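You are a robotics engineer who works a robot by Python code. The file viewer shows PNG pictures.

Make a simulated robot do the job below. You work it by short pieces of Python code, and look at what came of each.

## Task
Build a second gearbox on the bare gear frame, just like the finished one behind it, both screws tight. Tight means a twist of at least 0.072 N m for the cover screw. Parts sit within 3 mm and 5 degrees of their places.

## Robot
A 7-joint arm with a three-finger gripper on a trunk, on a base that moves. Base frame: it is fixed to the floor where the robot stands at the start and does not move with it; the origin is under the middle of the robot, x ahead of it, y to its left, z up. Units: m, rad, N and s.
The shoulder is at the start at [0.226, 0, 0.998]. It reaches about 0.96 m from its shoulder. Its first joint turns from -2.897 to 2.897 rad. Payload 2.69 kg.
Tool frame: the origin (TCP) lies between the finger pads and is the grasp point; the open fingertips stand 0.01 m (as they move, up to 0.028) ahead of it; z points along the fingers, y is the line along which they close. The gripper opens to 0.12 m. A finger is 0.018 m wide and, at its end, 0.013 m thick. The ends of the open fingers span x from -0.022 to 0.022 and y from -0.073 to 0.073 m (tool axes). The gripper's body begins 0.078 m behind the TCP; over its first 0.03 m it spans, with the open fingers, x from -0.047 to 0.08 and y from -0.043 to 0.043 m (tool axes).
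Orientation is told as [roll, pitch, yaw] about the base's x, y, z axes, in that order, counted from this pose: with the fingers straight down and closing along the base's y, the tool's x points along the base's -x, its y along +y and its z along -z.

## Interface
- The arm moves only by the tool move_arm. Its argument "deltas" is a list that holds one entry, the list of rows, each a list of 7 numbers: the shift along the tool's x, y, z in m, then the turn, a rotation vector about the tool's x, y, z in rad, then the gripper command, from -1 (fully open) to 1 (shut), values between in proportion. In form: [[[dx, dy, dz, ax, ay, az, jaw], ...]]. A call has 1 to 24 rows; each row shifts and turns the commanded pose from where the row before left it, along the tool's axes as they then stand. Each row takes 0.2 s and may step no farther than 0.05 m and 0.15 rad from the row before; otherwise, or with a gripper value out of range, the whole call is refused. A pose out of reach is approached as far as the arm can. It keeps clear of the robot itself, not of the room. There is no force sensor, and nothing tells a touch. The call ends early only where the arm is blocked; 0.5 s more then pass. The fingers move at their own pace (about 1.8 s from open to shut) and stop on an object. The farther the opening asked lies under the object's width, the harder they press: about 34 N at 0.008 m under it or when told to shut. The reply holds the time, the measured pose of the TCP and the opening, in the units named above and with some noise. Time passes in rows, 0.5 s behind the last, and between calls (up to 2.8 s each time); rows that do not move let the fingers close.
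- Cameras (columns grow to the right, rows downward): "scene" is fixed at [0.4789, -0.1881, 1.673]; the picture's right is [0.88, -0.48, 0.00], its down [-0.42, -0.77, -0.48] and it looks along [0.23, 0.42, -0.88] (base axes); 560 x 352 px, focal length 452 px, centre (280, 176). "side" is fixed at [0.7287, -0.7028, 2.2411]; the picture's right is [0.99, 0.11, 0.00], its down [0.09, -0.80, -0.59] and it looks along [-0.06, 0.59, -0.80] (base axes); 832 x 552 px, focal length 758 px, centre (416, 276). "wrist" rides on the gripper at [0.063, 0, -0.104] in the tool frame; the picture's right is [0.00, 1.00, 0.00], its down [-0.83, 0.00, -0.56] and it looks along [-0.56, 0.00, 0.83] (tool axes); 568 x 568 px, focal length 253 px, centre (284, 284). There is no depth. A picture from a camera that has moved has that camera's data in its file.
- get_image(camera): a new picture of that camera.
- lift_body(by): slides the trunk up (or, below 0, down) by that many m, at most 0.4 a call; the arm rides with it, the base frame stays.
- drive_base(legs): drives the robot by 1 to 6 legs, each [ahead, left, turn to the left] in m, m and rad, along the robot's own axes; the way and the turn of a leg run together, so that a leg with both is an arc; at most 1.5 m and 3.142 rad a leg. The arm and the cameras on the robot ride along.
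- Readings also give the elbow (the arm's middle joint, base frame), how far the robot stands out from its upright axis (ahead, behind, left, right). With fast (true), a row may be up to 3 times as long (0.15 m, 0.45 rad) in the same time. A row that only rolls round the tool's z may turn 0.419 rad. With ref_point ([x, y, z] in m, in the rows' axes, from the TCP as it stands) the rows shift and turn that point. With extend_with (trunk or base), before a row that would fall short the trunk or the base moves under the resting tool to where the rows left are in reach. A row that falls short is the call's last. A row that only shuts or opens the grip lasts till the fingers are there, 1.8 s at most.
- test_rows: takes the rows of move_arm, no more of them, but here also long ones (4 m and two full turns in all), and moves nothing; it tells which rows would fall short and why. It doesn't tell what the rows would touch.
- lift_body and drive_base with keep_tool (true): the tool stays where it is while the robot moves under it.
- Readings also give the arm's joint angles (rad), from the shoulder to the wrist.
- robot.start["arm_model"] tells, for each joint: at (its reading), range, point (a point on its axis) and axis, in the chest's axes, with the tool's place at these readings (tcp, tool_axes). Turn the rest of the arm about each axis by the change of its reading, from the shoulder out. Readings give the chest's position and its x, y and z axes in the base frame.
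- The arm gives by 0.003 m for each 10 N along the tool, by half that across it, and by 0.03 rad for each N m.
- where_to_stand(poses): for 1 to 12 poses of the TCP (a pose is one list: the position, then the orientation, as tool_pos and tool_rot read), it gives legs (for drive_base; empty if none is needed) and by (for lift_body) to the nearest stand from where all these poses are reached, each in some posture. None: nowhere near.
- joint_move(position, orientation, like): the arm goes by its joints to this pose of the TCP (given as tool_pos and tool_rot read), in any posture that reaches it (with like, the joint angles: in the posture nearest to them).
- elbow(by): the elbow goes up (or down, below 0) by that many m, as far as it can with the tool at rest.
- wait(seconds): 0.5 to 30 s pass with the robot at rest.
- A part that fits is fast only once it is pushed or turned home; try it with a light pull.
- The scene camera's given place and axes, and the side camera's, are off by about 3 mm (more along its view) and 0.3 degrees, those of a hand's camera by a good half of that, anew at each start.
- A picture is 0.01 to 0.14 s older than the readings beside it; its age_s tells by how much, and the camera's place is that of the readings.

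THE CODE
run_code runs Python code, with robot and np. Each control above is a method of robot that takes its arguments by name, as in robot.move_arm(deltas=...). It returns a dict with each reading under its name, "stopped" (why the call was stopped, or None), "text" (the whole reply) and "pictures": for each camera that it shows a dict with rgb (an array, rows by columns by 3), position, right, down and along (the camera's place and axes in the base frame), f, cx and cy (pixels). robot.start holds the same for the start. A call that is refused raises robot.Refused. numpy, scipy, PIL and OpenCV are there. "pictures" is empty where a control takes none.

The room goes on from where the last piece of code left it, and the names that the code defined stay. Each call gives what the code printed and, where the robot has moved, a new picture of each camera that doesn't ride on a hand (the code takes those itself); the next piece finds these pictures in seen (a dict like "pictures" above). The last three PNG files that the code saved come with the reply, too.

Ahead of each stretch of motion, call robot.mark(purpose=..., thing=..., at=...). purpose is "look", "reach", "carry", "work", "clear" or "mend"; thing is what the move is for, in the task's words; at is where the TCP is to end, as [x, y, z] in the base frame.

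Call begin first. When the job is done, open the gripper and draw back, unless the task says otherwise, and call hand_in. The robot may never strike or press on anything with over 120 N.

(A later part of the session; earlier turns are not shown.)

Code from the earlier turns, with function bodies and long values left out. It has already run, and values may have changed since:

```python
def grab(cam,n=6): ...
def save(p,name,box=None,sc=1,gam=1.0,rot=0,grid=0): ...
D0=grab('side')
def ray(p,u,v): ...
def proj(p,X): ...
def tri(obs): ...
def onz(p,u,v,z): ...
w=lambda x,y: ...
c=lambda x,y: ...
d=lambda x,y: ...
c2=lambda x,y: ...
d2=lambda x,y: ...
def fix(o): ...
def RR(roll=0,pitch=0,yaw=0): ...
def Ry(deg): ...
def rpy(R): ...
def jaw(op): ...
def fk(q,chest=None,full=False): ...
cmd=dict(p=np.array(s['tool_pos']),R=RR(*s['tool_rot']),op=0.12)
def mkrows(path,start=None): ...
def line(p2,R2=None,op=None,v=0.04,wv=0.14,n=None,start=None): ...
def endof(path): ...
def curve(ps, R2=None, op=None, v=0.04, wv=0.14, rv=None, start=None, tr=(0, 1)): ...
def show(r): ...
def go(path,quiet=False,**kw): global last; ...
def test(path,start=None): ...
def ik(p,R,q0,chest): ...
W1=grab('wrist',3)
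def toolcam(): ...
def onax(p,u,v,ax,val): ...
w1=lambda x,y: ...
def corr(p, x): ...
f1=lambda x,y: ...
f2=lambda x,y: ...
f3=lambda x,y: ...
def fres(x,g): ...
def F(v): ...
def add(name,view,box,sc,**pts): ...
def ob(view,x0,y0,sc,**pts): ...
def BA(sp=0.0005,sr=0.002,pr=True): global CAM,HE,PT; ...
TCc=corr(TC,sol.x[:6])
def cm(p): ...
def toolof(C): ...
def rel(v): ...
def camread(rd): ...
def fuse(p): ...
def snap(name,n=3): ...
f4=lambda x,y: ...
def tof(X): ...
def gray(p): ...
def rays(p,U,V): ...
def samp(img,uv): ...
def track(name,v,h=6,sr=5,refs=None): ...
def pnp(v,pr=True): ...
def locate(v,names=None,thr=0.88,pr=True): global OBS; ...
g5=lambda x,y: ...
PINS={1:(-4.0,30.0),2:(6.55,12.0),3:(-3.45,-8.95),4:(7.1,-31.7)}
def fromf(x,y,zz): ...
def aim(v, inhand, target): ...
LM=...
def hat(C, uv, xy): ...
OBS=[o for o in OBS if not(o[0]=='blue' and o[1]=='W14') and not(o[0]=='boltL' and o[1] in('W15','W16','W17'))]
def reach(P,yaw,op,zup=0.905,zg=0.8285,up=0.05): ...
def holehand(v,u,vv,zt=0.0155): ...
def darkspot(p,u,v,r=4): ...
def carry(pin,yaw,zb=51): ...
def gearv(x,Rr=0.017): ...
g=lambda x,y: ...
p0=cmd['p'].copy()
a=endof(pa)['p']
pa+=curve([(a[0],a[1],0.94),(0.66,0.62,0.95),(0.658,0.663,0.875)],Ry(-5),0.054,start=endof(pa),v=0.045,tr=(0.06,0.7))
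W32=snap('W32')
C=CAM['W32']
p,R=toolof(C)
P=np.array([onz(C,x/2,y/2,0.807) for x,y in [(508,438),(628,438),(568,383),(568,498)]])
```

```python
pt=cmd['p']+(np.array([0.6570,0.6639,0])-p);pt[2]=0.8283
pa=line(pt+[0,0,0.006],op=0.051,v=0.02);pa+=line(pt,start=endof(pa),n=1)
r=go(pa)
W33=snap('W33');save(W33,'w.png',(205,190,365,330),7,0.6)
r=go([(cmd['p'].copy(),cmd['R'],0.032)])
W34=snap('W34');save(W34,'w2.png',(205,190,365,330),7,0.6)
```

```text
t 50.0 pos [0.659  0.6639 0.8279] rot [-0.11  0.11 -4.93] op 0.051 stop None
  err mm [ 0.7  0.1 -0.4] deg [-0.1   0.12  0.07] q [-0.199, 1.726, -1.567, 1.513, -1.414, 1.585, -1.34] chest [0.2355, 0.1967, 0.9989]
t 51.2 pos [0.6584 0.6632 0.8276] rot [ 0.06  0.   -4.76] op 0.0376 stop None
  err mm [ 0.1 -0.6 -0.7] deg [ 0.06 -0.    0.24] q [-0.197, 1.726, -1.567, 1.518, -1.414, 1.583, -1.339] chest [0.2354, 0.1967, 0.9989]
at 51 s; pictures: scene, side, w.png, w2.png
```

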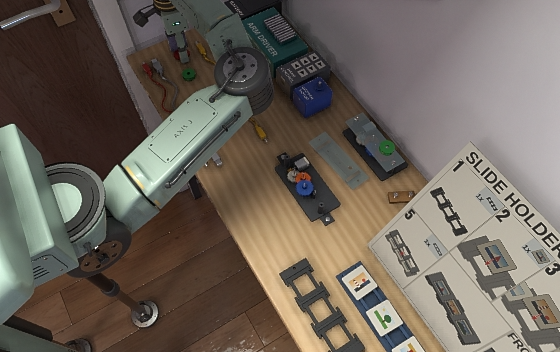

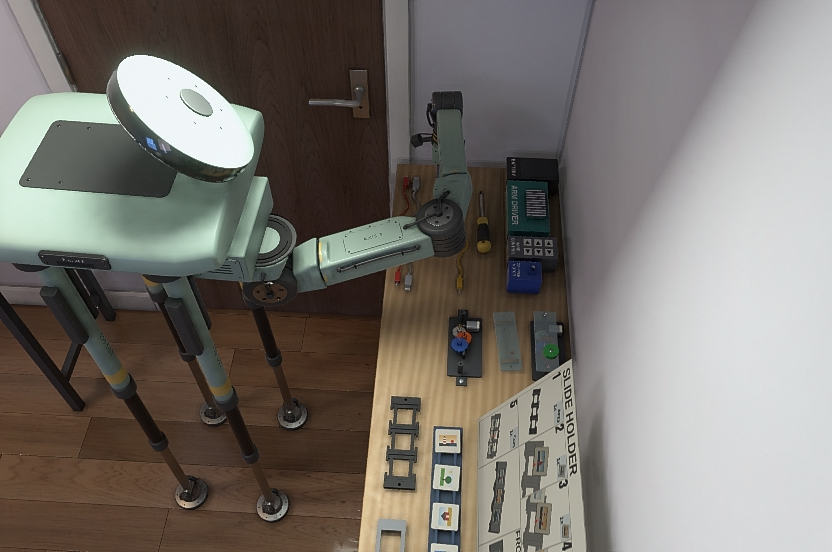

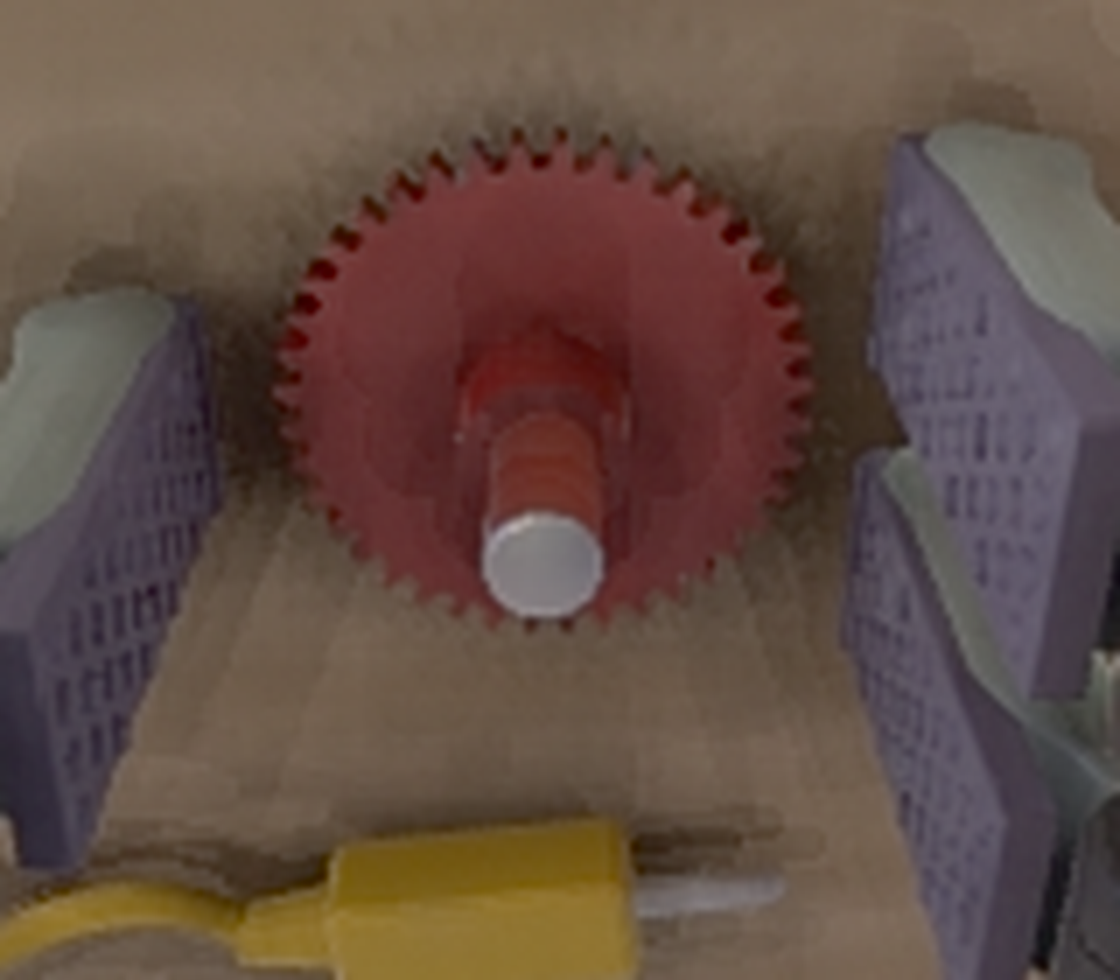

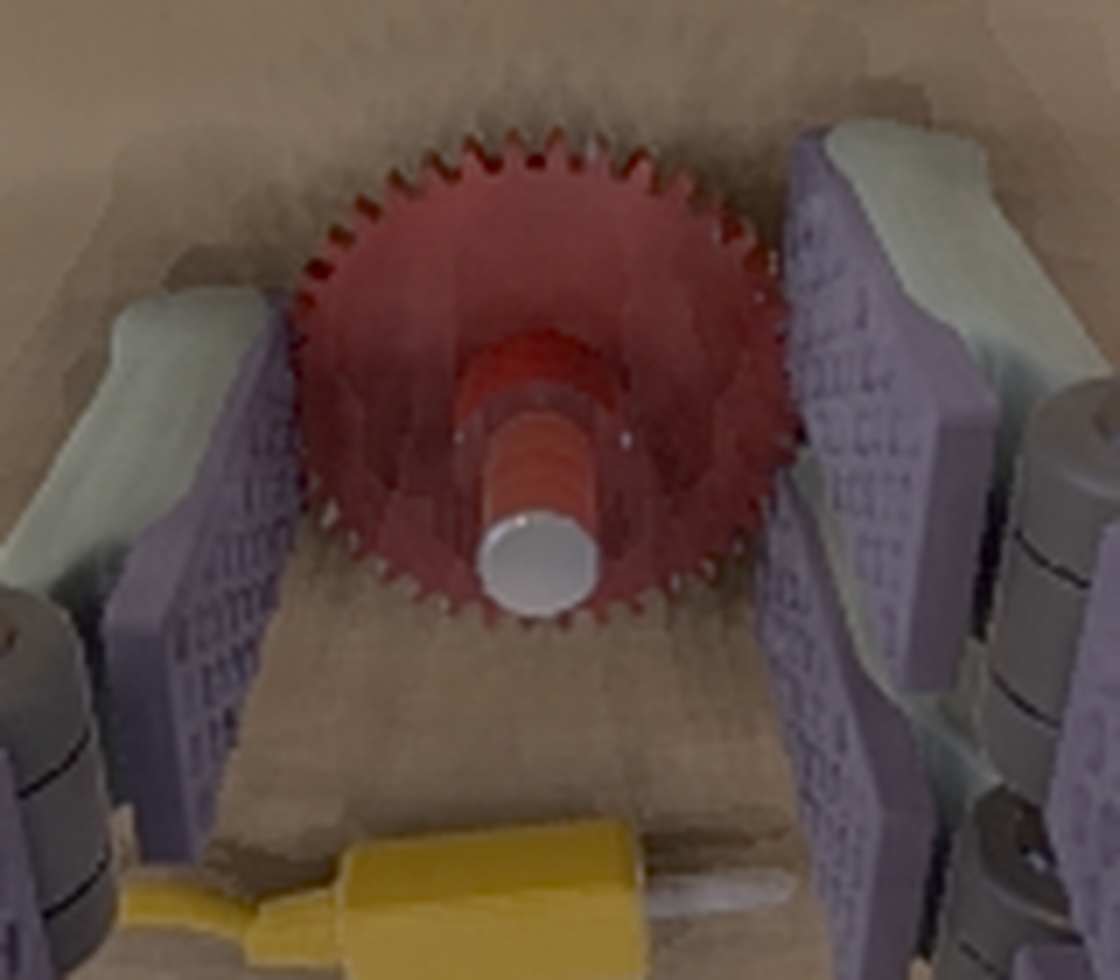

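```python
g=lambda x,y:(205+x/7,190+y/7)
def cen(n,f):
    a=onax(TCc,*g(*n),2,0.0275);b=onax(TCc,*g(*f),2,0.0235);return (a+b)/2*1e3,(a[0]-b[0])*1e3
print('blue',cen((542,174),(536,632)),onax(TCc,*g(536,480),2,0.0155)*1e3)
print('orange',cen((545,190),(553,603)),onax(TCc,*g(545,471),2,0.0155)*1e3)
print('red',cen((536,127),(545,632)))
for zt in (-0.001,-0.002,-0.003,-0.004): print(onax(TCc,*g(538,563),2,zt)*1e3,np.linalg.norm(onax(TCc,*g(478,563),2,zt)-onax(TCc,*g(599,563),2,zt)))
PINS[4]=(7.08,-31.72)
hand=np.array([0.0008,0.0000,0.0275])
robot.mark(purpose='carry',thing='red output gear',at=list(fromf(*PINS[4],56)))
p0=cmd['p'].copy();P=fromf(*PINS[4],41.5)-Ry(-89)@hand-[-0.0003,0.0004,0.0024]
pa=curve([(p0[0],p0[1],0.96),(0.70,0.4,0.95),(P[0],P[1],0.95),P+[0,0,0.012]],Ry(-89),v=0.045,tr=(0.25,0.88))
pa+=line(P,start=endof(pa),n=2)
print(np.array([tof(a[0]) for a in pa]))
```

```text
blue (array([-0.488 , -0.0742, 25.5   ]), np.float64(37.859130932060985)) [-0.7876 -0.211  15.5   ]
orange (array([ 0.3465,  0.7461, 25.5   ]), np.float64(33.7663375946526)) [-0.03    0.4577 15.5   ]
red (array([ 1.2601,  0.0804, 25.5   ]), np.float64(41.345409888800056))
[ 1.7644  0.0605 -1.    ] 0.007993124425303848
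[ 2.3541  0.0673 -2.    ] 0.00791398458033227
[ 2.9438  0.074  -3.    ] 0.007834844735360693
[ 3.5334  0.0808 -4.    ] 0.007755704890389119
[[-53.69 475.94  67.07]
 [-50.1  444.43  95.85]
 [-45.6  405.38 113.48]
 [-41.35 368.84 123.53]
 [-37.43 335.4  129.74]
 [-33.46 301.67 134.03]
 [-29.44 267.79 136.82]
 [-25.39 233.83 138.35]
 [-21.31 199.85 138.78]
 [-17.21 165.86 138.15]
 [-13.09 131.92 136.44]
 [ -8.96  98.07 133.51]
 [ -4.82  64.38 129.06]
 [ -0.69  31.05 122.44]
 [  4.    -6.53 109.63]
 [  7.34 -32.93  78.6 ]
 [  7.34 -32.93  72.6 ]
 [  7.34 -32.93  66.6 ]]
at 51 s; pictures: none, as the robot has not moved
```

```python
hand=np.array([0.0010,0.00005,0.0275])
P=fromf(*PINS[4],41.0)-Ry(-89)@hand-[-0.0003,0.0004,0.0024]
pa=curve([(p0[0],p0[1],0.96),(0.70,0.4,0.95),(P[0],P[1]-0.01,0.95),P+[0,0,0.018]],Ry(-89),v=0.045,tr=(0.25,0.88))
pa+=line(P+[0,0,0.008],start=endof(pa),n=1);pa+=line(P,start=endof(pa),n=3)
r=go(pa)
LMF=LM[1:14]+['pin1','pin2','pin3','bk1']
W35=snap('W35');locate('W35',LMF);save(W35,'w.png',(205,110,365,330),5,0.7);save(W35,'w2.png',None,2,0.7);aim('W35',hand,fromf(*PINS[4],41))
```

```text
t 55.5 pos [0.7438 0.148  0.868 ] rot [  0.29  -0.17 -88.92] op 0.0376 stop None
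  err mm [-0.4  1.9 -0.1] deg [-0.17 -0.29  0.08] q [1.19, 1.754, -1.386, 2.084, -1.323, 1.637, -0.668] chest [0.2355, 0.1966, 0.9989]
W35 n 4 [ 0.1 -0.  -0.5  0.6  0.4 -1. ] {'postR': 0.25, 'tabR2': 0.82, 'cH': 0.12, 'pin3': 0.15}
  TCP in frame [  6.58 -31.47  68.34] [  0.21  -0.14 -89.01] off cmd [-0.78  1.63  2.24] dropped ['tabR1']
  to go mm [ 0.38 -1.17  0.16]
at 56 s; pictures: scene, side, w.png, w2.png
```

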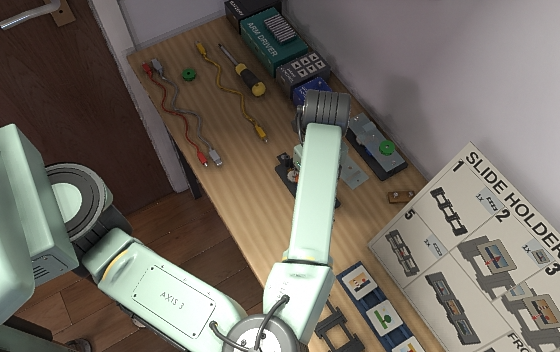

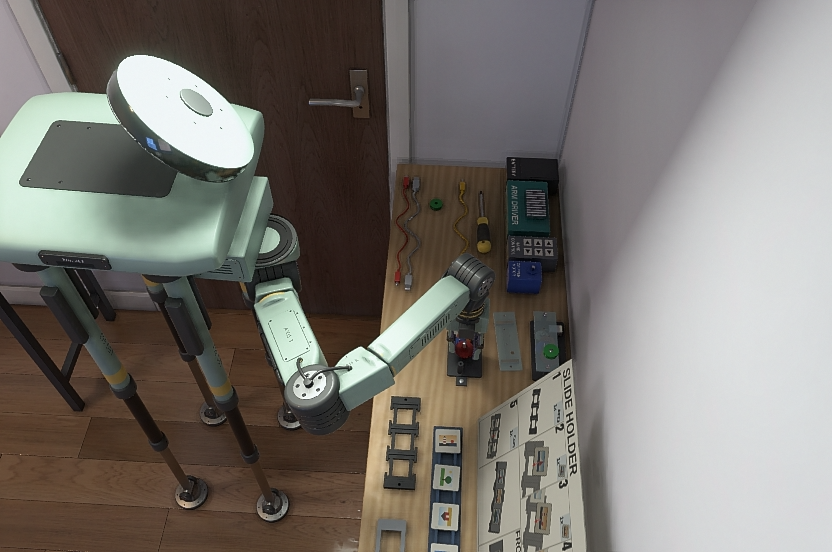

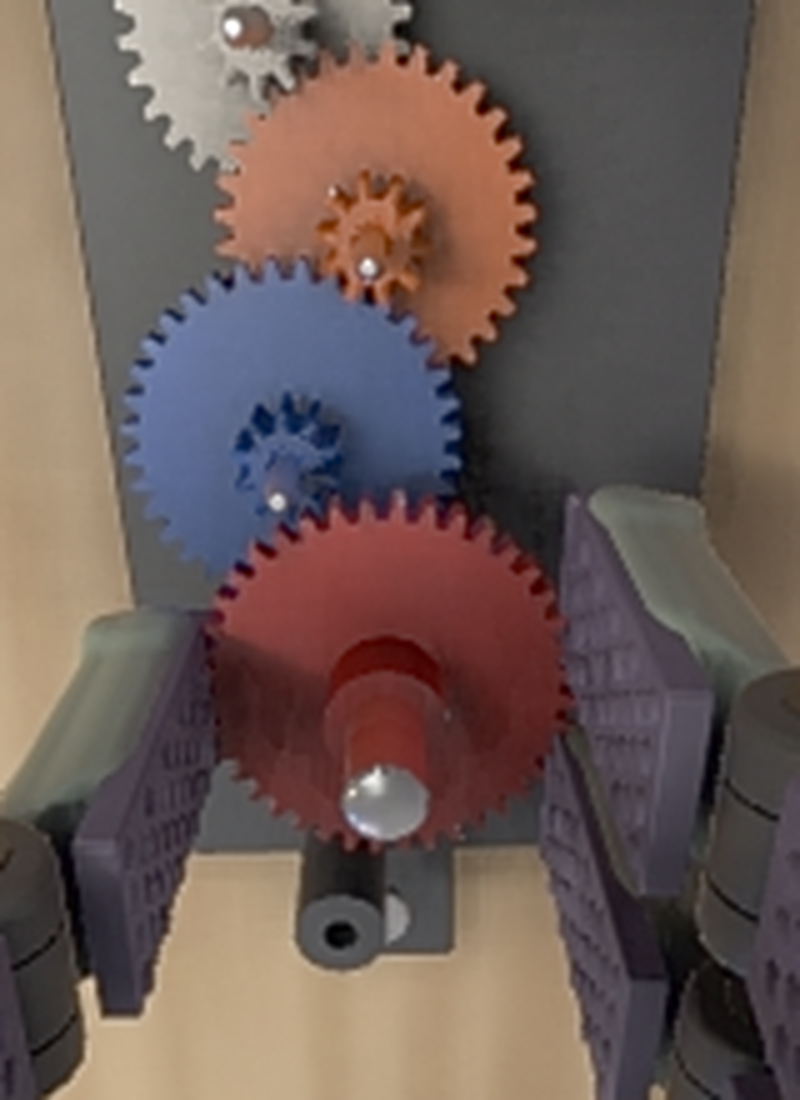

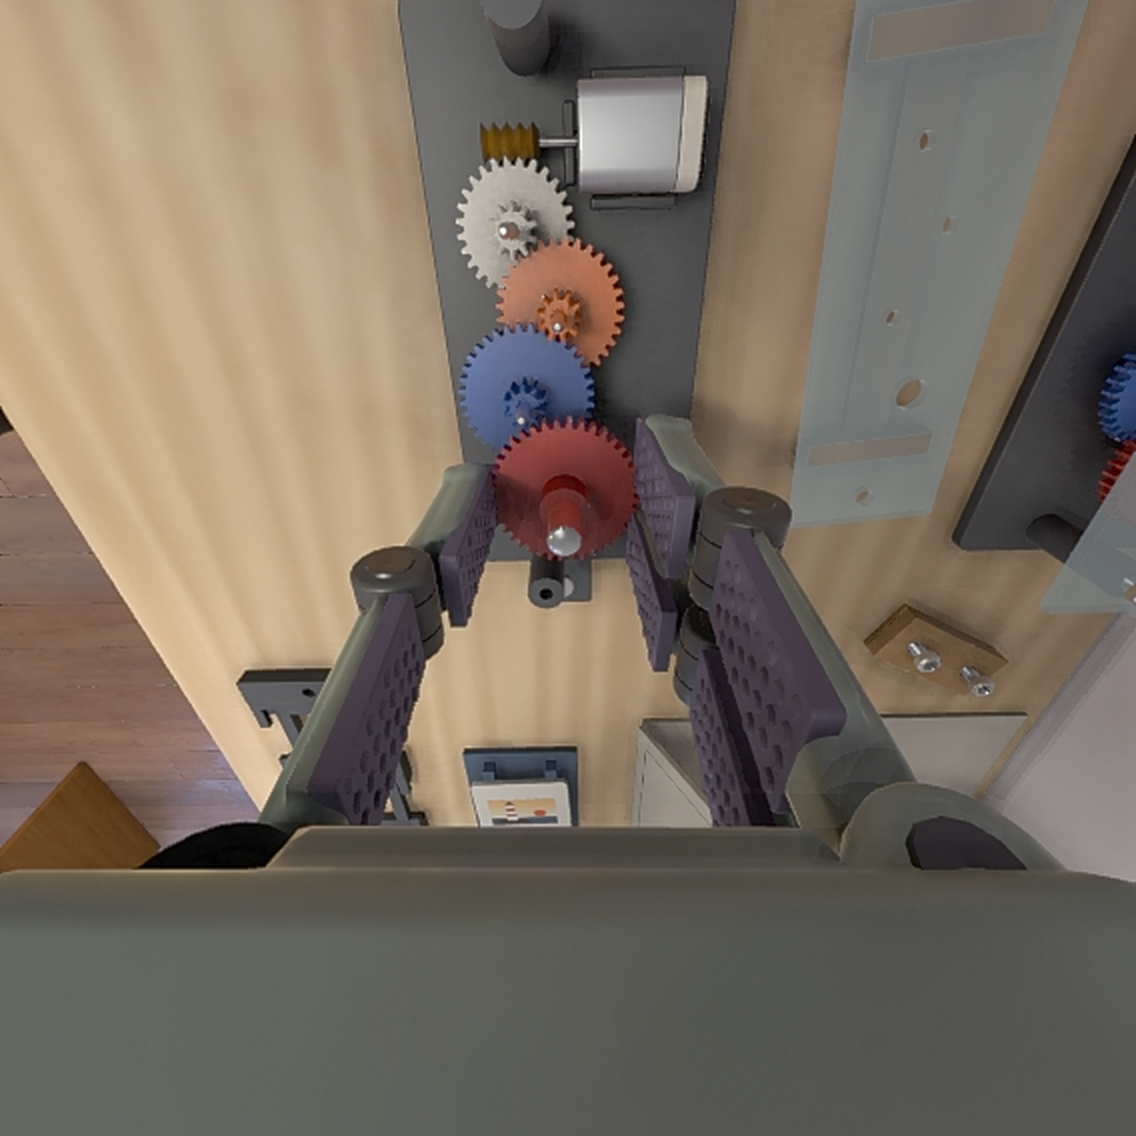

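```python
ob('W35',205,110,5,pin1=(241,26),pin2=(368,266))
for n in ['h1','h2','h3','cR']:
    t=track(n,'W35');print(n,t[0]-proj(CAM['W35'],PT[n]),t[1])
    if t[1]>0.6 and np.linalg.norm(t[0]-proj(CAM['W35'],PT[n]))<1.2: OBS.append((n,'W35',*t[0]))
pnp('W35')
r=go(line(aim('W35',hand,fromf(*PINS[4],39.3)),n=2))
W36=snap('W36');locate('W36',LMF);aim('W36',hand,fromf(*PINS[4],39.3))
save(W35,'w.png',(420,290,520,360),11,0.8)
```

```text
h1 [-1.1932 -0.2821] 0.6509639099372533
h2 [-1.3341  0.4219] 0.7407212580887331
h3 [-0.8045  0.3431] 0.7468914465665253
cR [-0.1084 -0.0338] 0.8044739421248353
W35 n 8 [-0.1  0.2 -0.3  1.8  2.  -1.5] {'postR': 0.22, 'tabR2': 1.01, 'cH': 0.08, 'pin3': 0.16, 'pin1': 1.16, 'pin2': 0.34, 'h3': 0.79, 'cR': 0.09}
  to go mm [ 0.34 -1.02 -1.45]
t 56.2 pos [0.7447 0.1467 0.8661] rot [  0.29  -0.06 -88.92] op 0.0376 stop None
  err mm [ 0.2  1.6 -0.6] deg [-0.05 -0.29  0.08] q [1.194, 1.752, -1.389, 2.082, -1.326, 1.637, -0.672] chest [0.2354, 0.1966, 0.9989]
W36 n 6 [-0.2 -0.  -0.1  1.7  1.1 -1.4] {'postR': 0.17, 'cH': 0.34, 'cR': 0.08, 'h3': 0.84, 'pin2': 0.14, 'pin3': 0.09}
  TCP in frame [  7.   -33.03  66.96] [  0.22  -0.02 -88.98] off cmd [-0.62  1.11  2.31] dropped ['tabR1', 'tabR2', 'pin1']
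  to go mm [-0.12  0.32 -0.16]
at 56 s; pictures: scene, side, w.png
```

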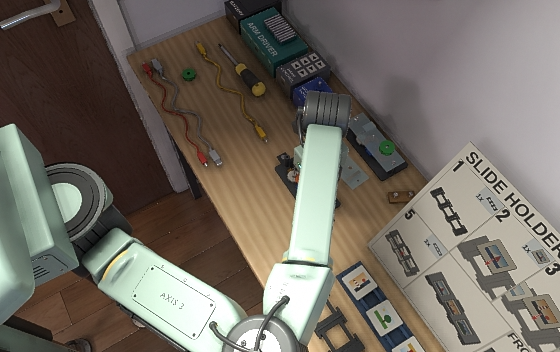

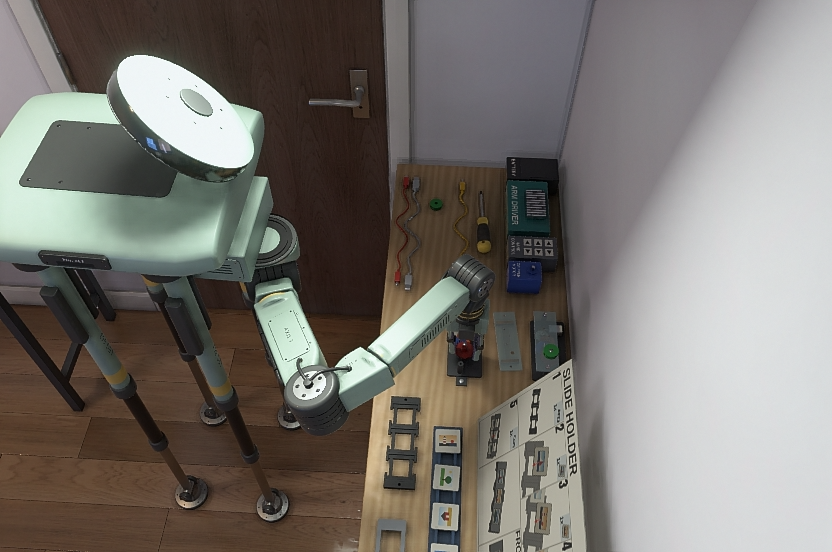

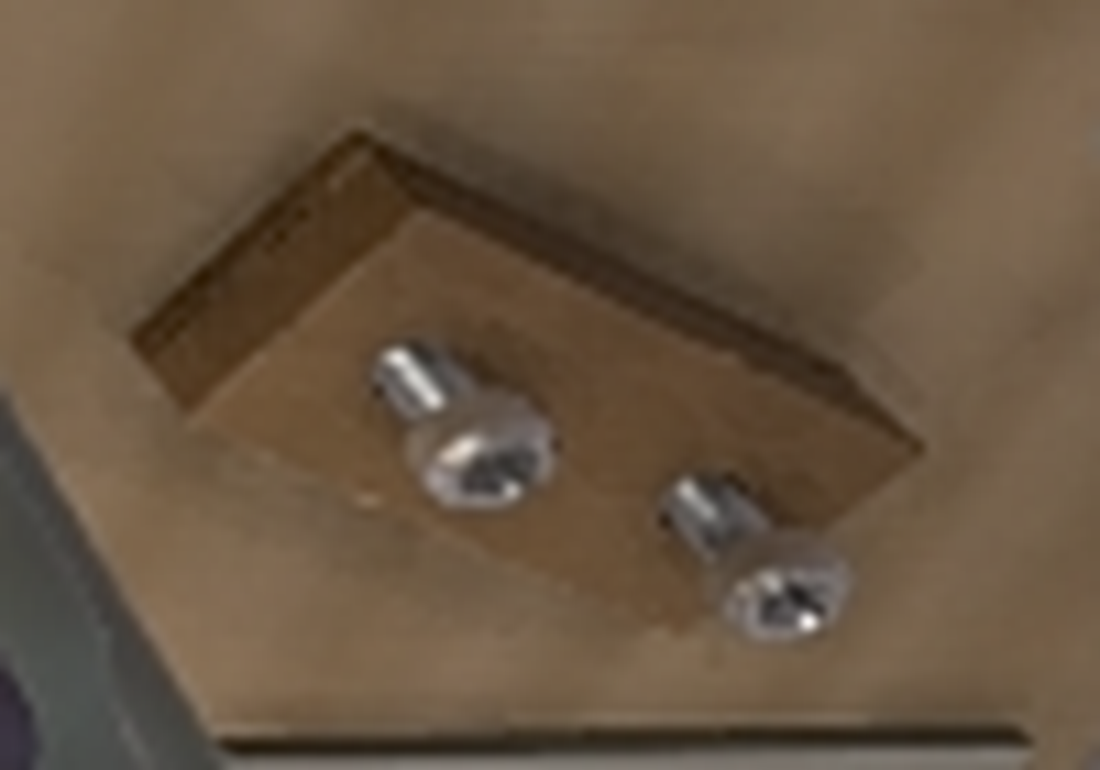

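```python
r=go(line(cmd['p']+[0,0.0001,-0.0038],n=2))
W37=snap('W37');locate('W37',LMF);e=aim('W37',hand,fromf(*PINS[4],35.7))-cmd['p']
save(W37,'w.png',(205,170,365,330),6,0.7)
```

```text
t 56.8 pos [0.7461 0.146  0.8628] rot [  0.29  -0.06 -88.92] op 0.0376 stop None
  err mm [ 1.6  0.8 -0.1] deg [-0.05 -0.29  0.08] q [1.194, 1.747, -1.396, 2.086, -1.333, 1.63, -0.672] chest [0.2355, 0.1967, 0.9989]
W37 n 7 [-0.5 -0.5 -0.3  1.7 -1.3 -0.9] {'postR': 0.2, 'tabR2': 0.87, 'cH': 0.28, 'cR': 0.1, 'h3': 0.67, 'pin2': 0.1, 'pin3': 0.24}
  TCP in frame [  7.1  -32.58  63.33] [  0.15   0.   -89.03] off cmd [-0.55  1.47  2.47] dropped ['tabR1', 'pin1']
  to go mm [-0.16 -0.15 -0.13]
at 57 s; pictures: scene, side, w.png
```

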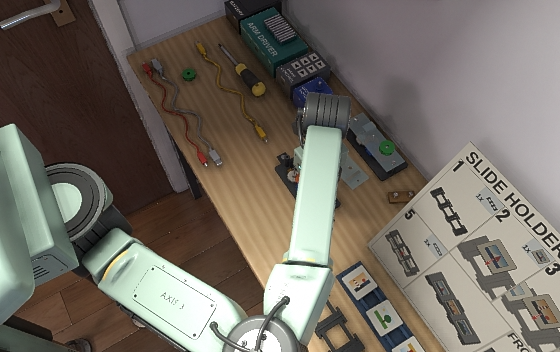

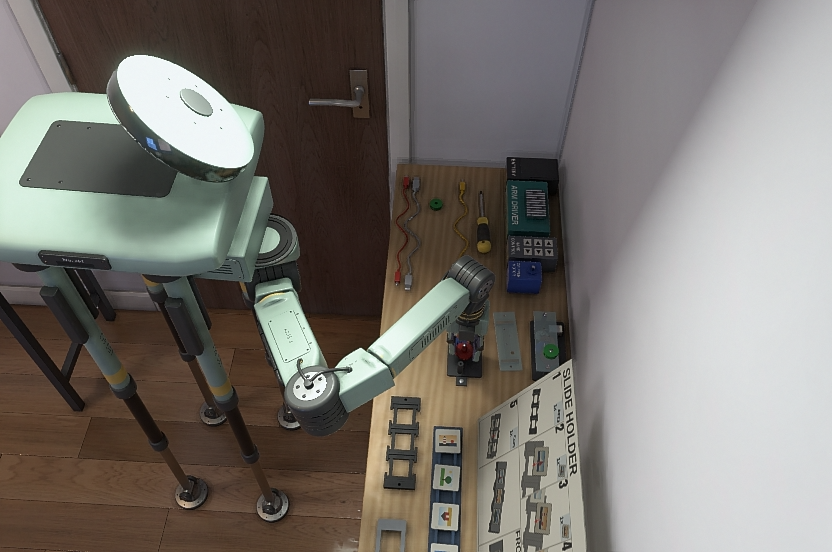

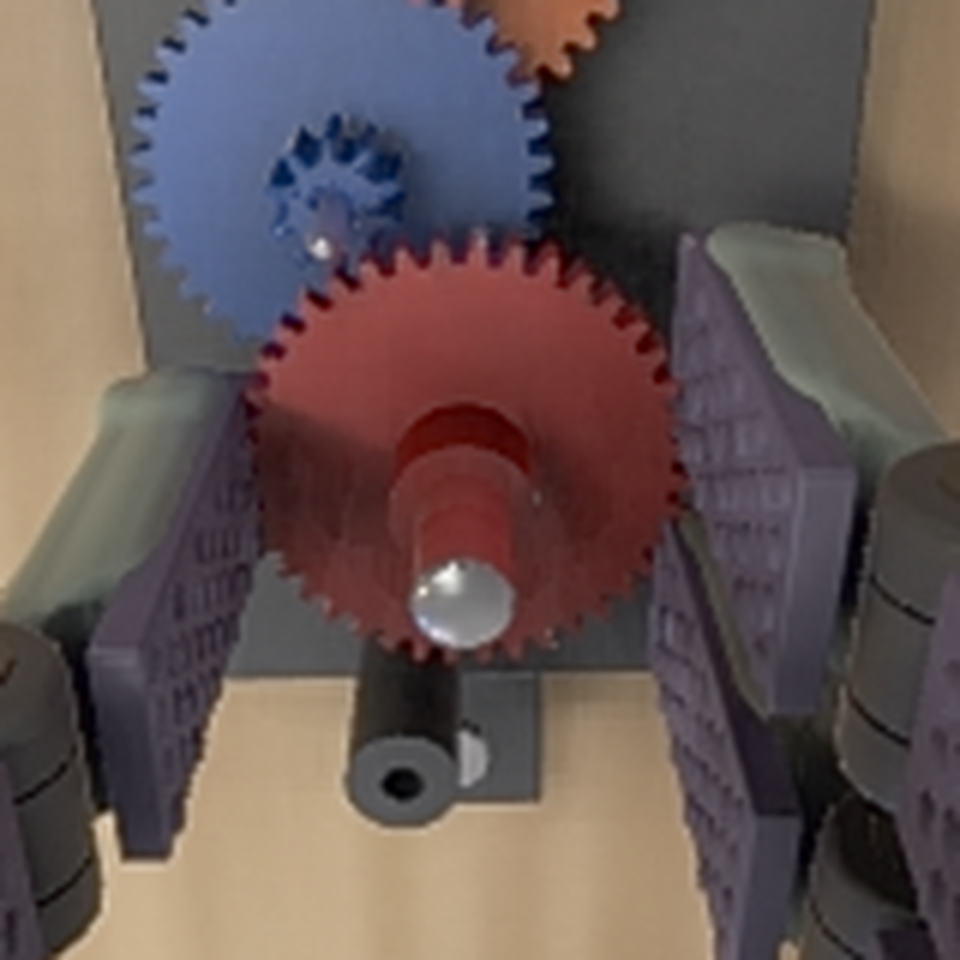

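```python
pt=cmd['p']+[0,0,-0.0075]
r=go(line(pt,n=3))
W38=snap('W38');locate('W38',LMF);e=aim('W38',hand,fromf(*PINS[4],28.3))-cmd['p']
if abs(e[2])<0.0015:
    robot.mark(purpose='clear',thing='red output gear',at=list(fromf(*PINS[4],105)))
    r=go([(pt,cmd['R'],0.048)])
    W39=snap('W39');locate('W39',LMF);save(W39,'w.png',(205,130,365,330),6,0.7)
```

```text
t 57.9 pos [0.7449 0.1468 0.8552] rot [  0.06   0.17 -88.81] op 0.0376 stop None
  err mm [ 0.4  1.6 -0.2] deg [ 0.17 -0.05  0.19] q [1.192, 1.738, -1.412, 2.089, -1.347, 1.621, -0.672] chest [0.2353, 0.1968, 0.9989]
W38 n 5 [-0.1 -0.2  0.2  0.3  0.7  0.1] {'postR': 0.23, 'cH': 0.1, 'cR': 0.19, 'pin2': 0.07, 'pin3': 0.22}
  TCP in frame [  7.4  -32.76  55.68] [  0.1    0.05 -88.95] off cmd [-0.24  1.3   2.33] dropped ['tabR1', 'tabR2', 'h3', 'pin1']
  to go mm [-0.45 -0.    0.12]
t 58.6 pos [0.745  0.1464 0.855 ] rot [  0.06   0.06 -88.81] op 0.0479 stop None
  err mm [ 0.5  1.2 -0.4] deg [ 0.06 -0.06  0.19] q [1.192, 1.738, -1.412, 2.089, -1.347, 1.623, -0.672] chest [0.2355, 0.1967, 0.9989]
W39 n 6 [-0.2 -0.1  0.1  1.7  0.9  0.3] {'postR': 0.26, 'cH': 0.7, 'cR': 0.07, 'h3': 0.64, 'pin2': 0.19, 'pin3': 0.18}
  TCP in frame [  7.42 -33.02  55.59] [  0.1    0.06 -88.96] off cmd [-0.21  1.04  2.23] dropped ['tabR1', 'tabR2', 'pin1']
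at 59 s; pictures: scene, side, w.png
```

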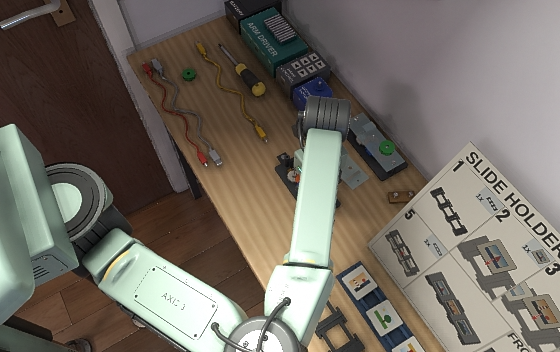

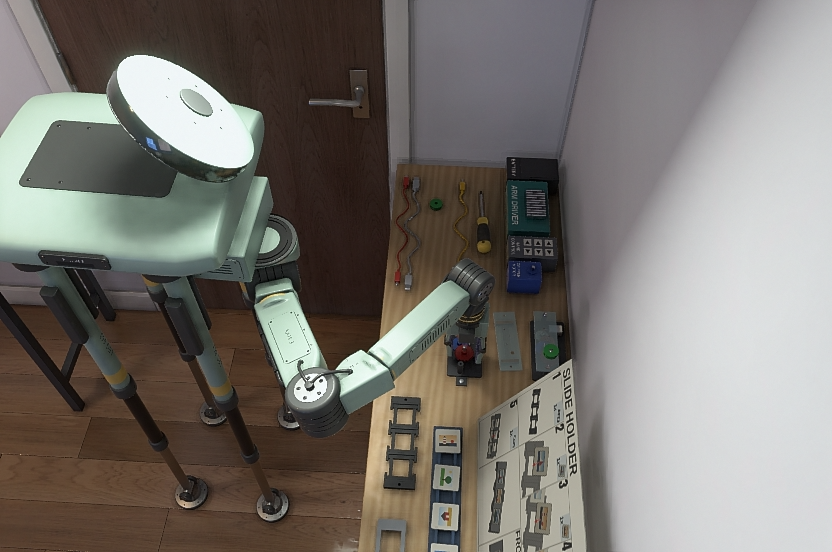

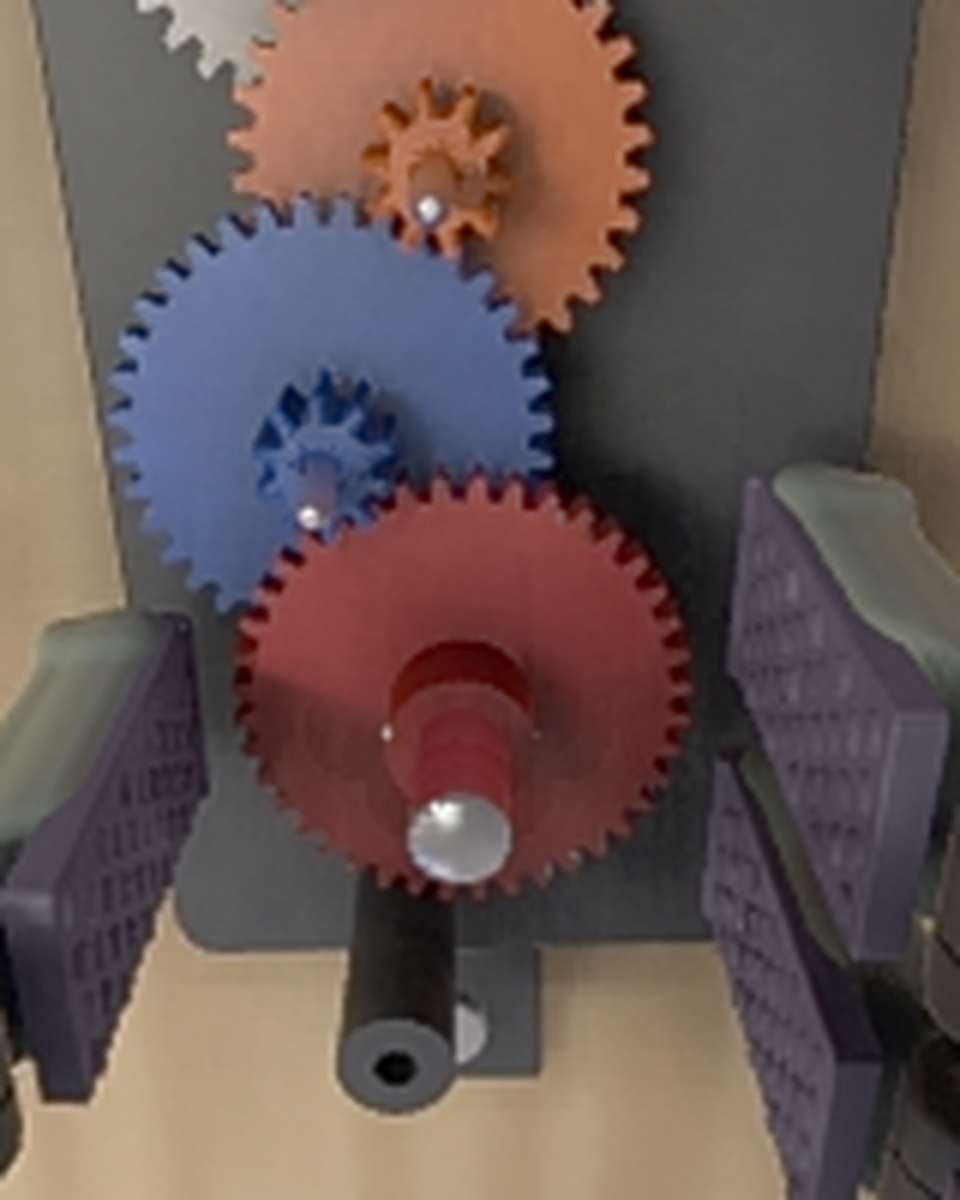

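```python
co=(PT['cL']+PT['cR'])/2;cy=PT['cL']-PT['cR'];cy[2]=0;cy/=np.linalg.norm(cy);cx=np.array([cy[1],-cy[0],0]);cyaw=np.degrees(np.arctan2(cx[1],cx[0]));print(co,cyaw)
g=lambda x,y:(185+x/4,y/4)
for nm,a,b in [('h1',(376,408),(404,408)),('h2',(496,302),(528,302)),('cL',(124,402),(164,402)),('cH',(787,256),(857,256))]:
    print(nm,np.linalg.norm(onz(CAM['W6'],*g(*a),0.8135)-onz(CAM['W6'],*g(*b),0.8135))*1e3)
print([np.round(PT[k][2],4) for k in ['h1','h2','h3','cH','cL','cR','cc1','cc2','cc3','cc4']])
robot.mark(purpose='reach',thing='cover',at=[co[0],co[1],0.833])
p0=cmd['p'].copy();P=np.array([co[0],co[1],0.8335])-[-0.0005,0.0003,0]
pa=line(p0+[0,0,0.036],v=0.02);a=endof(pa)['p']
pa+=curve([(a[0],a[1],0.915),(P[0],P[1],0.93),P+[0,0,0.035]],Ry(cyaw-90),0.057,start=endof(pa),v=0.03,tr=(0.15,0.85))
pa+=line(P,start=endof(pa),n=3)
print(np.array([tof(a[0]) for a in pa]));r=go(pa)
W40=snap('W40');locate('W40',LM[:14]+['pin1','pin2','pin3','cc1','cc2','cc3','cc4'],0.85);save(W40,'w.png',None,2,0.7)
```

```text
[0.8376 0.2    0.8128] 8.239541219695138
h1 4.132091026932999
h2 4.511864982643312
cL 5.884799741448364
cH 9.686534122504893
[np.float64(0.8126), np.float64(0.8129), np.float64(0.8131), np.float64(0.8121), np.float64(0.813), np.float64(0.8126), np.float64(0.8122), np.float64(0.8133), np.float64(0.8131), np.float64(0.8138)]
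[[  7.58 -34.07  71.35]
 [  7.58 -34.07  89.35]
 [ 25.94 -24.47 105.69]
 [ 50.31 -11.73 109.9 ]
 [ 74.76   1.05 106.5 ]
 [ 95.66  11.97  92.3 ]
 [103.58  16.11  66.5 ]
 [103.58  16.11  54.83]
 [103.58  16.11  43.17]
 [103.58  16.11  31.5 ]]
t 61.2 pos [0.8385 0.2017 0.8325] rot [  0.    -0.11 -81.88] op 0.0568 stop None
  err mm [ 0.4  2.  -1. ] deg [-0.11 -0.02 -0.12] q [0.892, 1.721, -1.513, 1.78, -1.414, 1.597, -0.817] chest [0.2355, 0.1967, 0.9989]
W40 n 5 [-0.5  0.4 -0.4  4.2  3.6  1.4] {'postR': 0.35, 'tabL2': 0.14, 'h2': 0.13, 'h3': 0.43, 'cc2': 0.34}
  TCP in frame [103.54  18.51  33.61] [  0.22   0.03 -81.93] off cmd [-0.15  2.39  2.11] dropped ['cL', 'cc1']
at 61 s; pictures: scene, side, w.png
```

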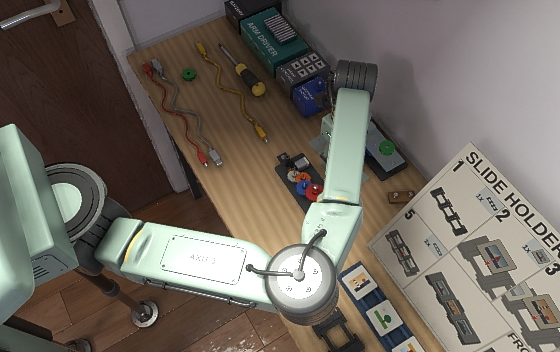

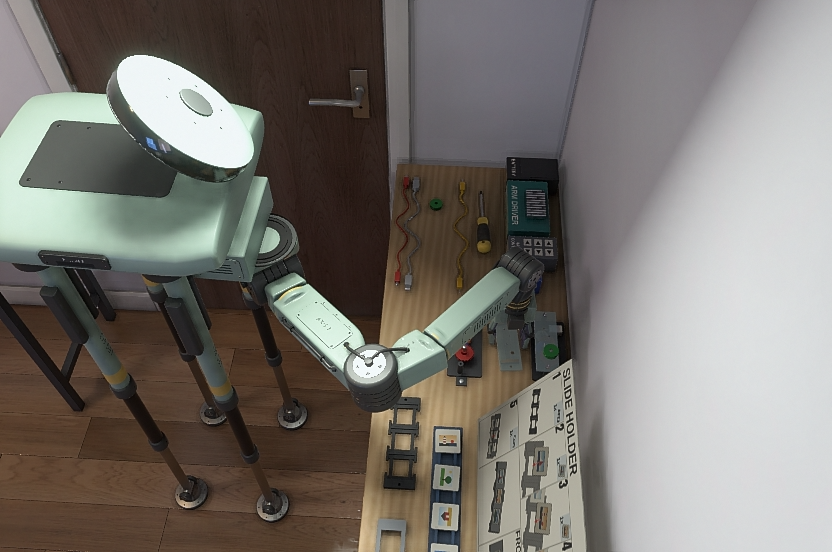

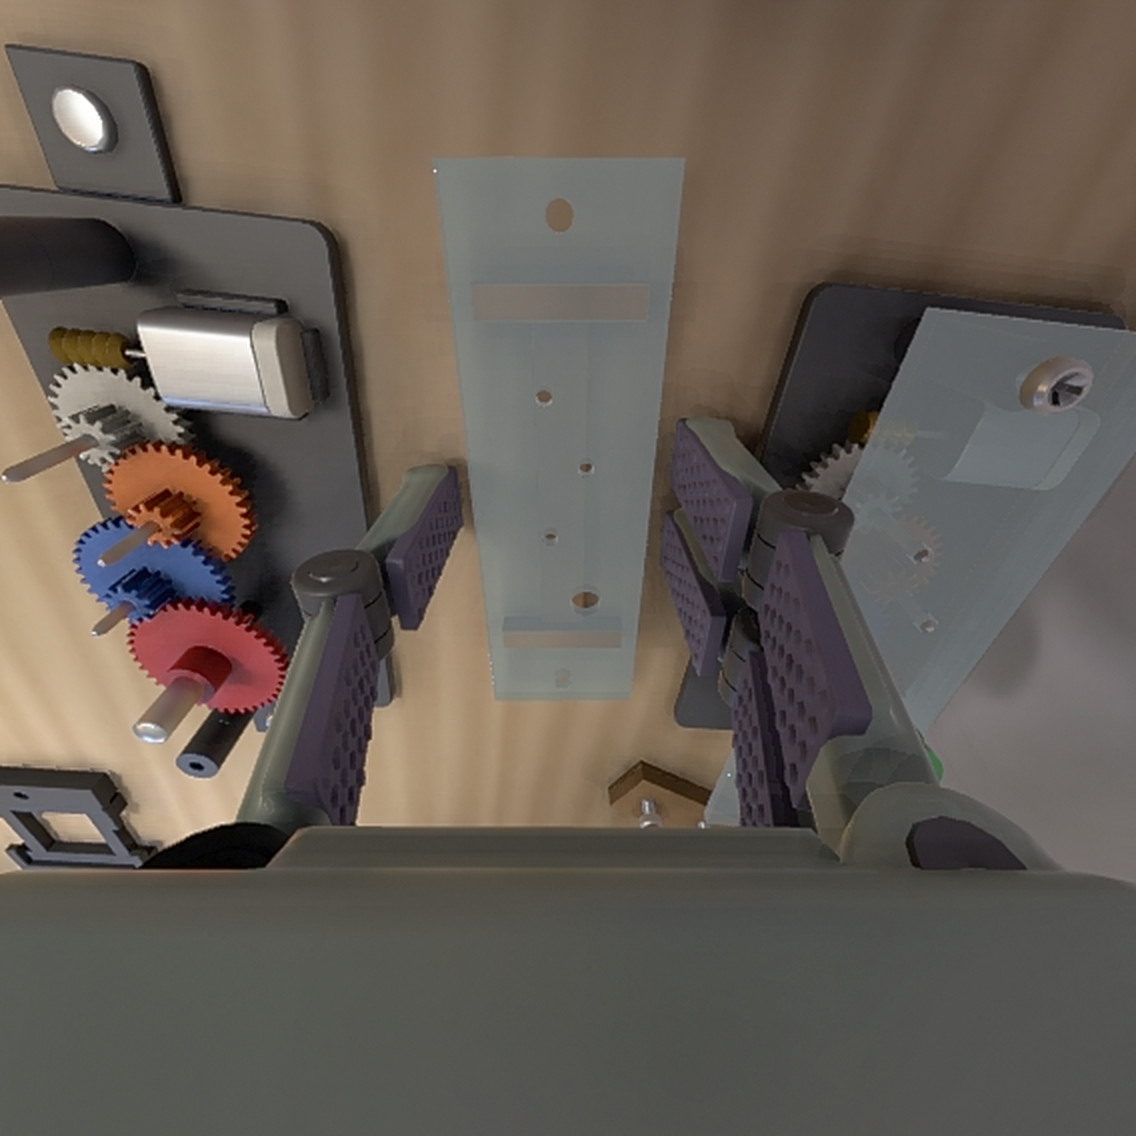

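```python
save(W40,'w.png',(0,140,170,400),5,0.7);save(W40,'w2.png',(480,160,568,260),11,0.7);save(W40,'w3.png',(205,65,355,365),4,0.8)
```

```text
at 61 s; pictures: w.png, w2.png, w3.png
```

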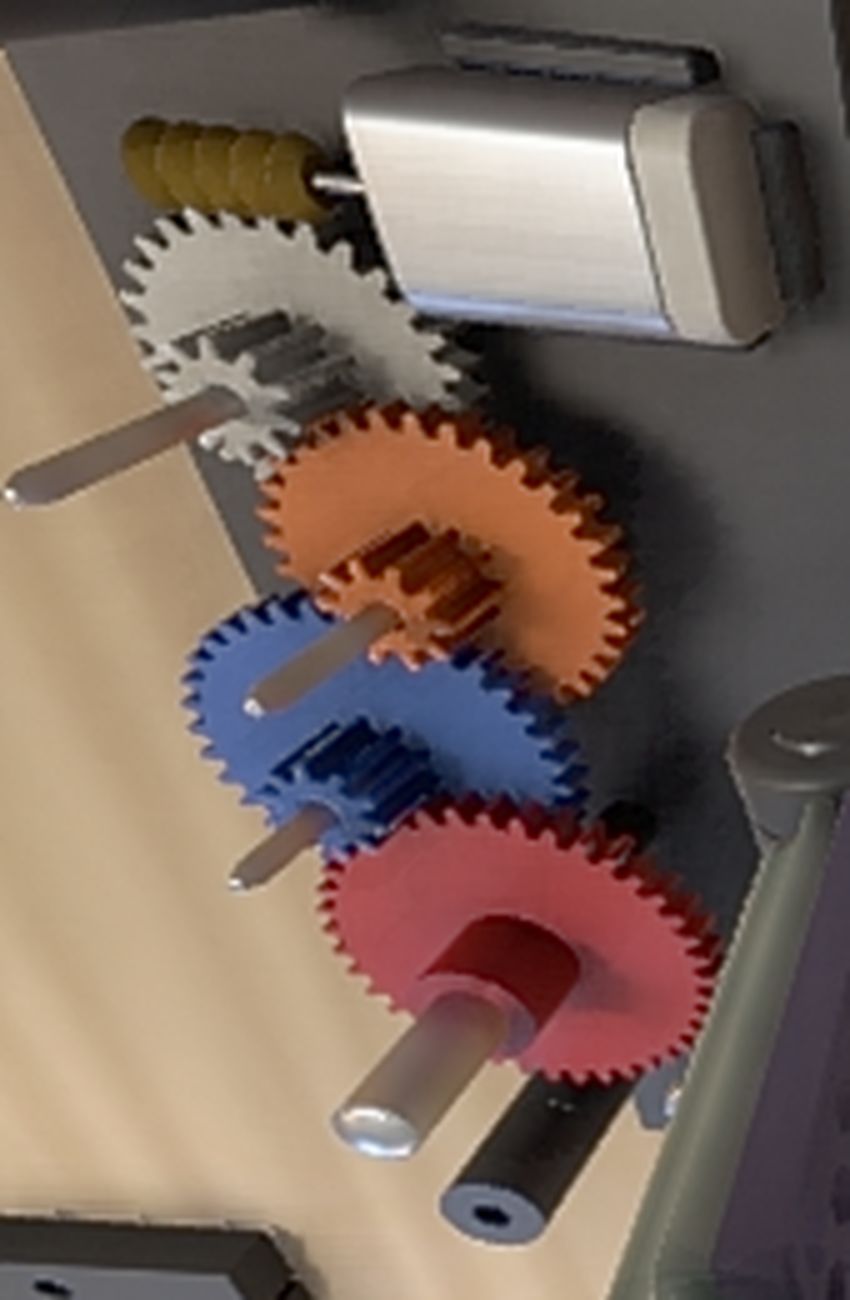

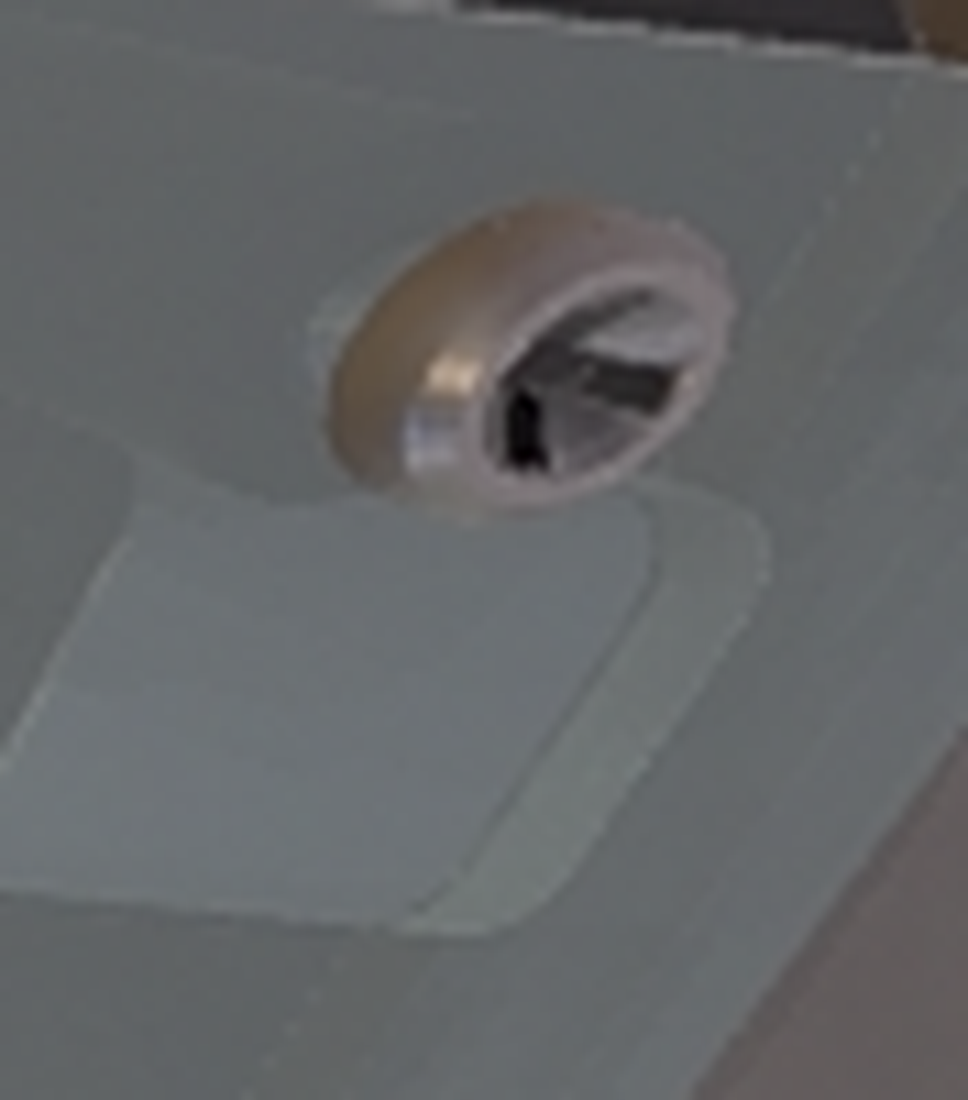

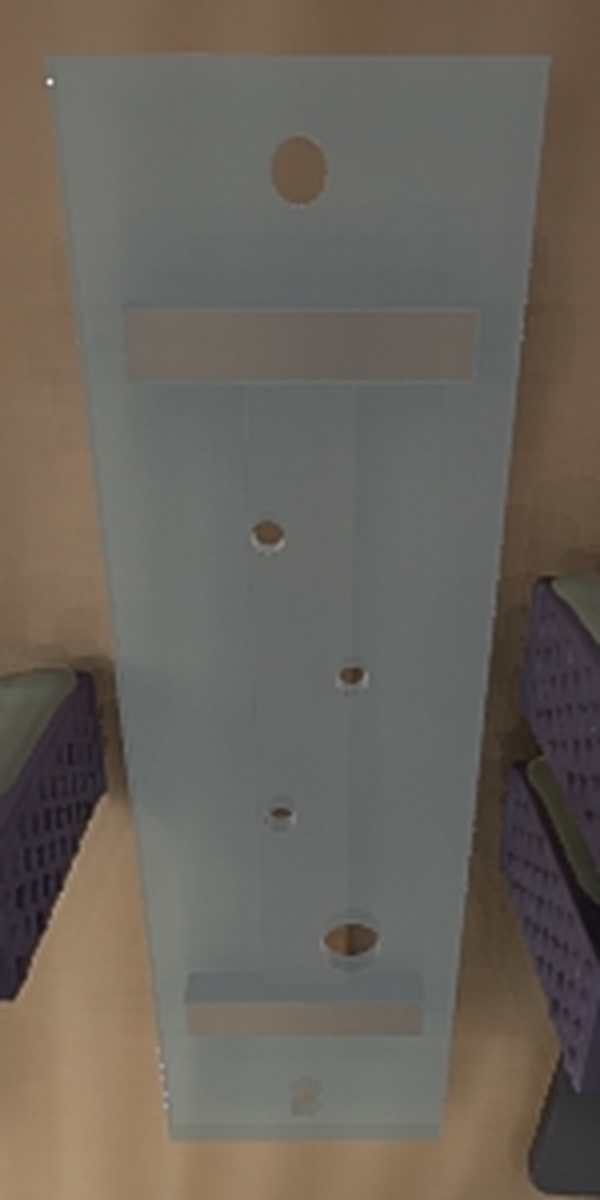

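```python
OBS=[o for o in OBS if o[1]!='W40']
ob('W40',205,65,4,cL=(299,171),h1=(267,536),h2=(351,676),h3=(281,814),cH=(350,940),cR=(306,1098),cc1=(45,56),cc2=(551,57),cc3=(170,1140),cc4=(442,1140))
ob('W40',0,140,5,postR=(492,1214),shaft=(375,1132))
ob('W39',205,130,6,shaft=(459,838))
ob('W40',0,0,2,boltL=(79,119),tabL1=(6,47),tabL2=(134,66))
pnp('W40')
C=CAM['W40'];g=lambda x,y:(x/5,140+y/5)
print('pinion tops',hat(C,g(228,404),PINS[1]),hat(C,g(385,616),PINS[2]),hat(C,g(320,816),PINS[3]),'hub',hat(C,g(478,1015),PINS[4]),'shaft',hat(C,g(375,1132),PINS[4]))
print('pin tips',hat(C,g(8,496),PINS[1]),hat(C,g(252,707),PINS[2]),hat(C,g(236,886),PINS[3]))
print('shaft',tri([(CAM['W40'],*g(375,1132)),(CAM['W39'],205+459/6,130+838/6)]),tof(tri([(CAM['W40'],*g(375,1132)),(CAM['W39'],205+459/6,130+838/6)])[0]))
r=go([(cmd['p'].copy(),cmd['R'],0.040)])
W41=snap('W41');save(W41,'w3.png',(205,65,355,365),4,0.8)
```

```text
W40 n 14 [-0.2 -0.5 -0.  -1.   1.5  1.6] {'cL': 0.52, 'h1': 0.27, 'h2': 0.37, 'h3': 0.42, 'cH': 0.25, 'cR': 0.35, 'cc1': 0.94, 'cc2': 0.31, 'cc3': 0.29, 'cc4': 0.47, 'postR': 0.21, 'boltL': 0.55, 'tabL1': 0.11, 'tabL2': 1.27}
pinion tops [-3.93 29.87 24.44] [ 6.51 11.73 29.16] [-3.25 -9.15 34.64] hub [  7.59 -32.13  38.86] shaft [  7.22 -31.83  54.39]
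pin tips [-4.11 30.22 45.4 ] [ 6.33 11.97 45.32] [-3.35 -9.04 45.31]
shaft (array([0.7441, 0.1473, 0.8564]), [[0.16, 0.25], [-0.17, -0.25]]) [  7.25 -31.98  54.41]
t 62.7 pos [0.8383 0.2015 0.8325] rot [  0.    -0.11 -81.88] op 0.048 stop None
  err mm [ 0.2  1.8 -1. ] deg [-0.11 -0.02 -0.12] q [0.892, 1.721, -1.513, 1.78, -1.412, 1.597, -0.817] chest [0.2354, 0.1967, 0.9989]
at 63 s; pictures: scene, side, w3.png
```

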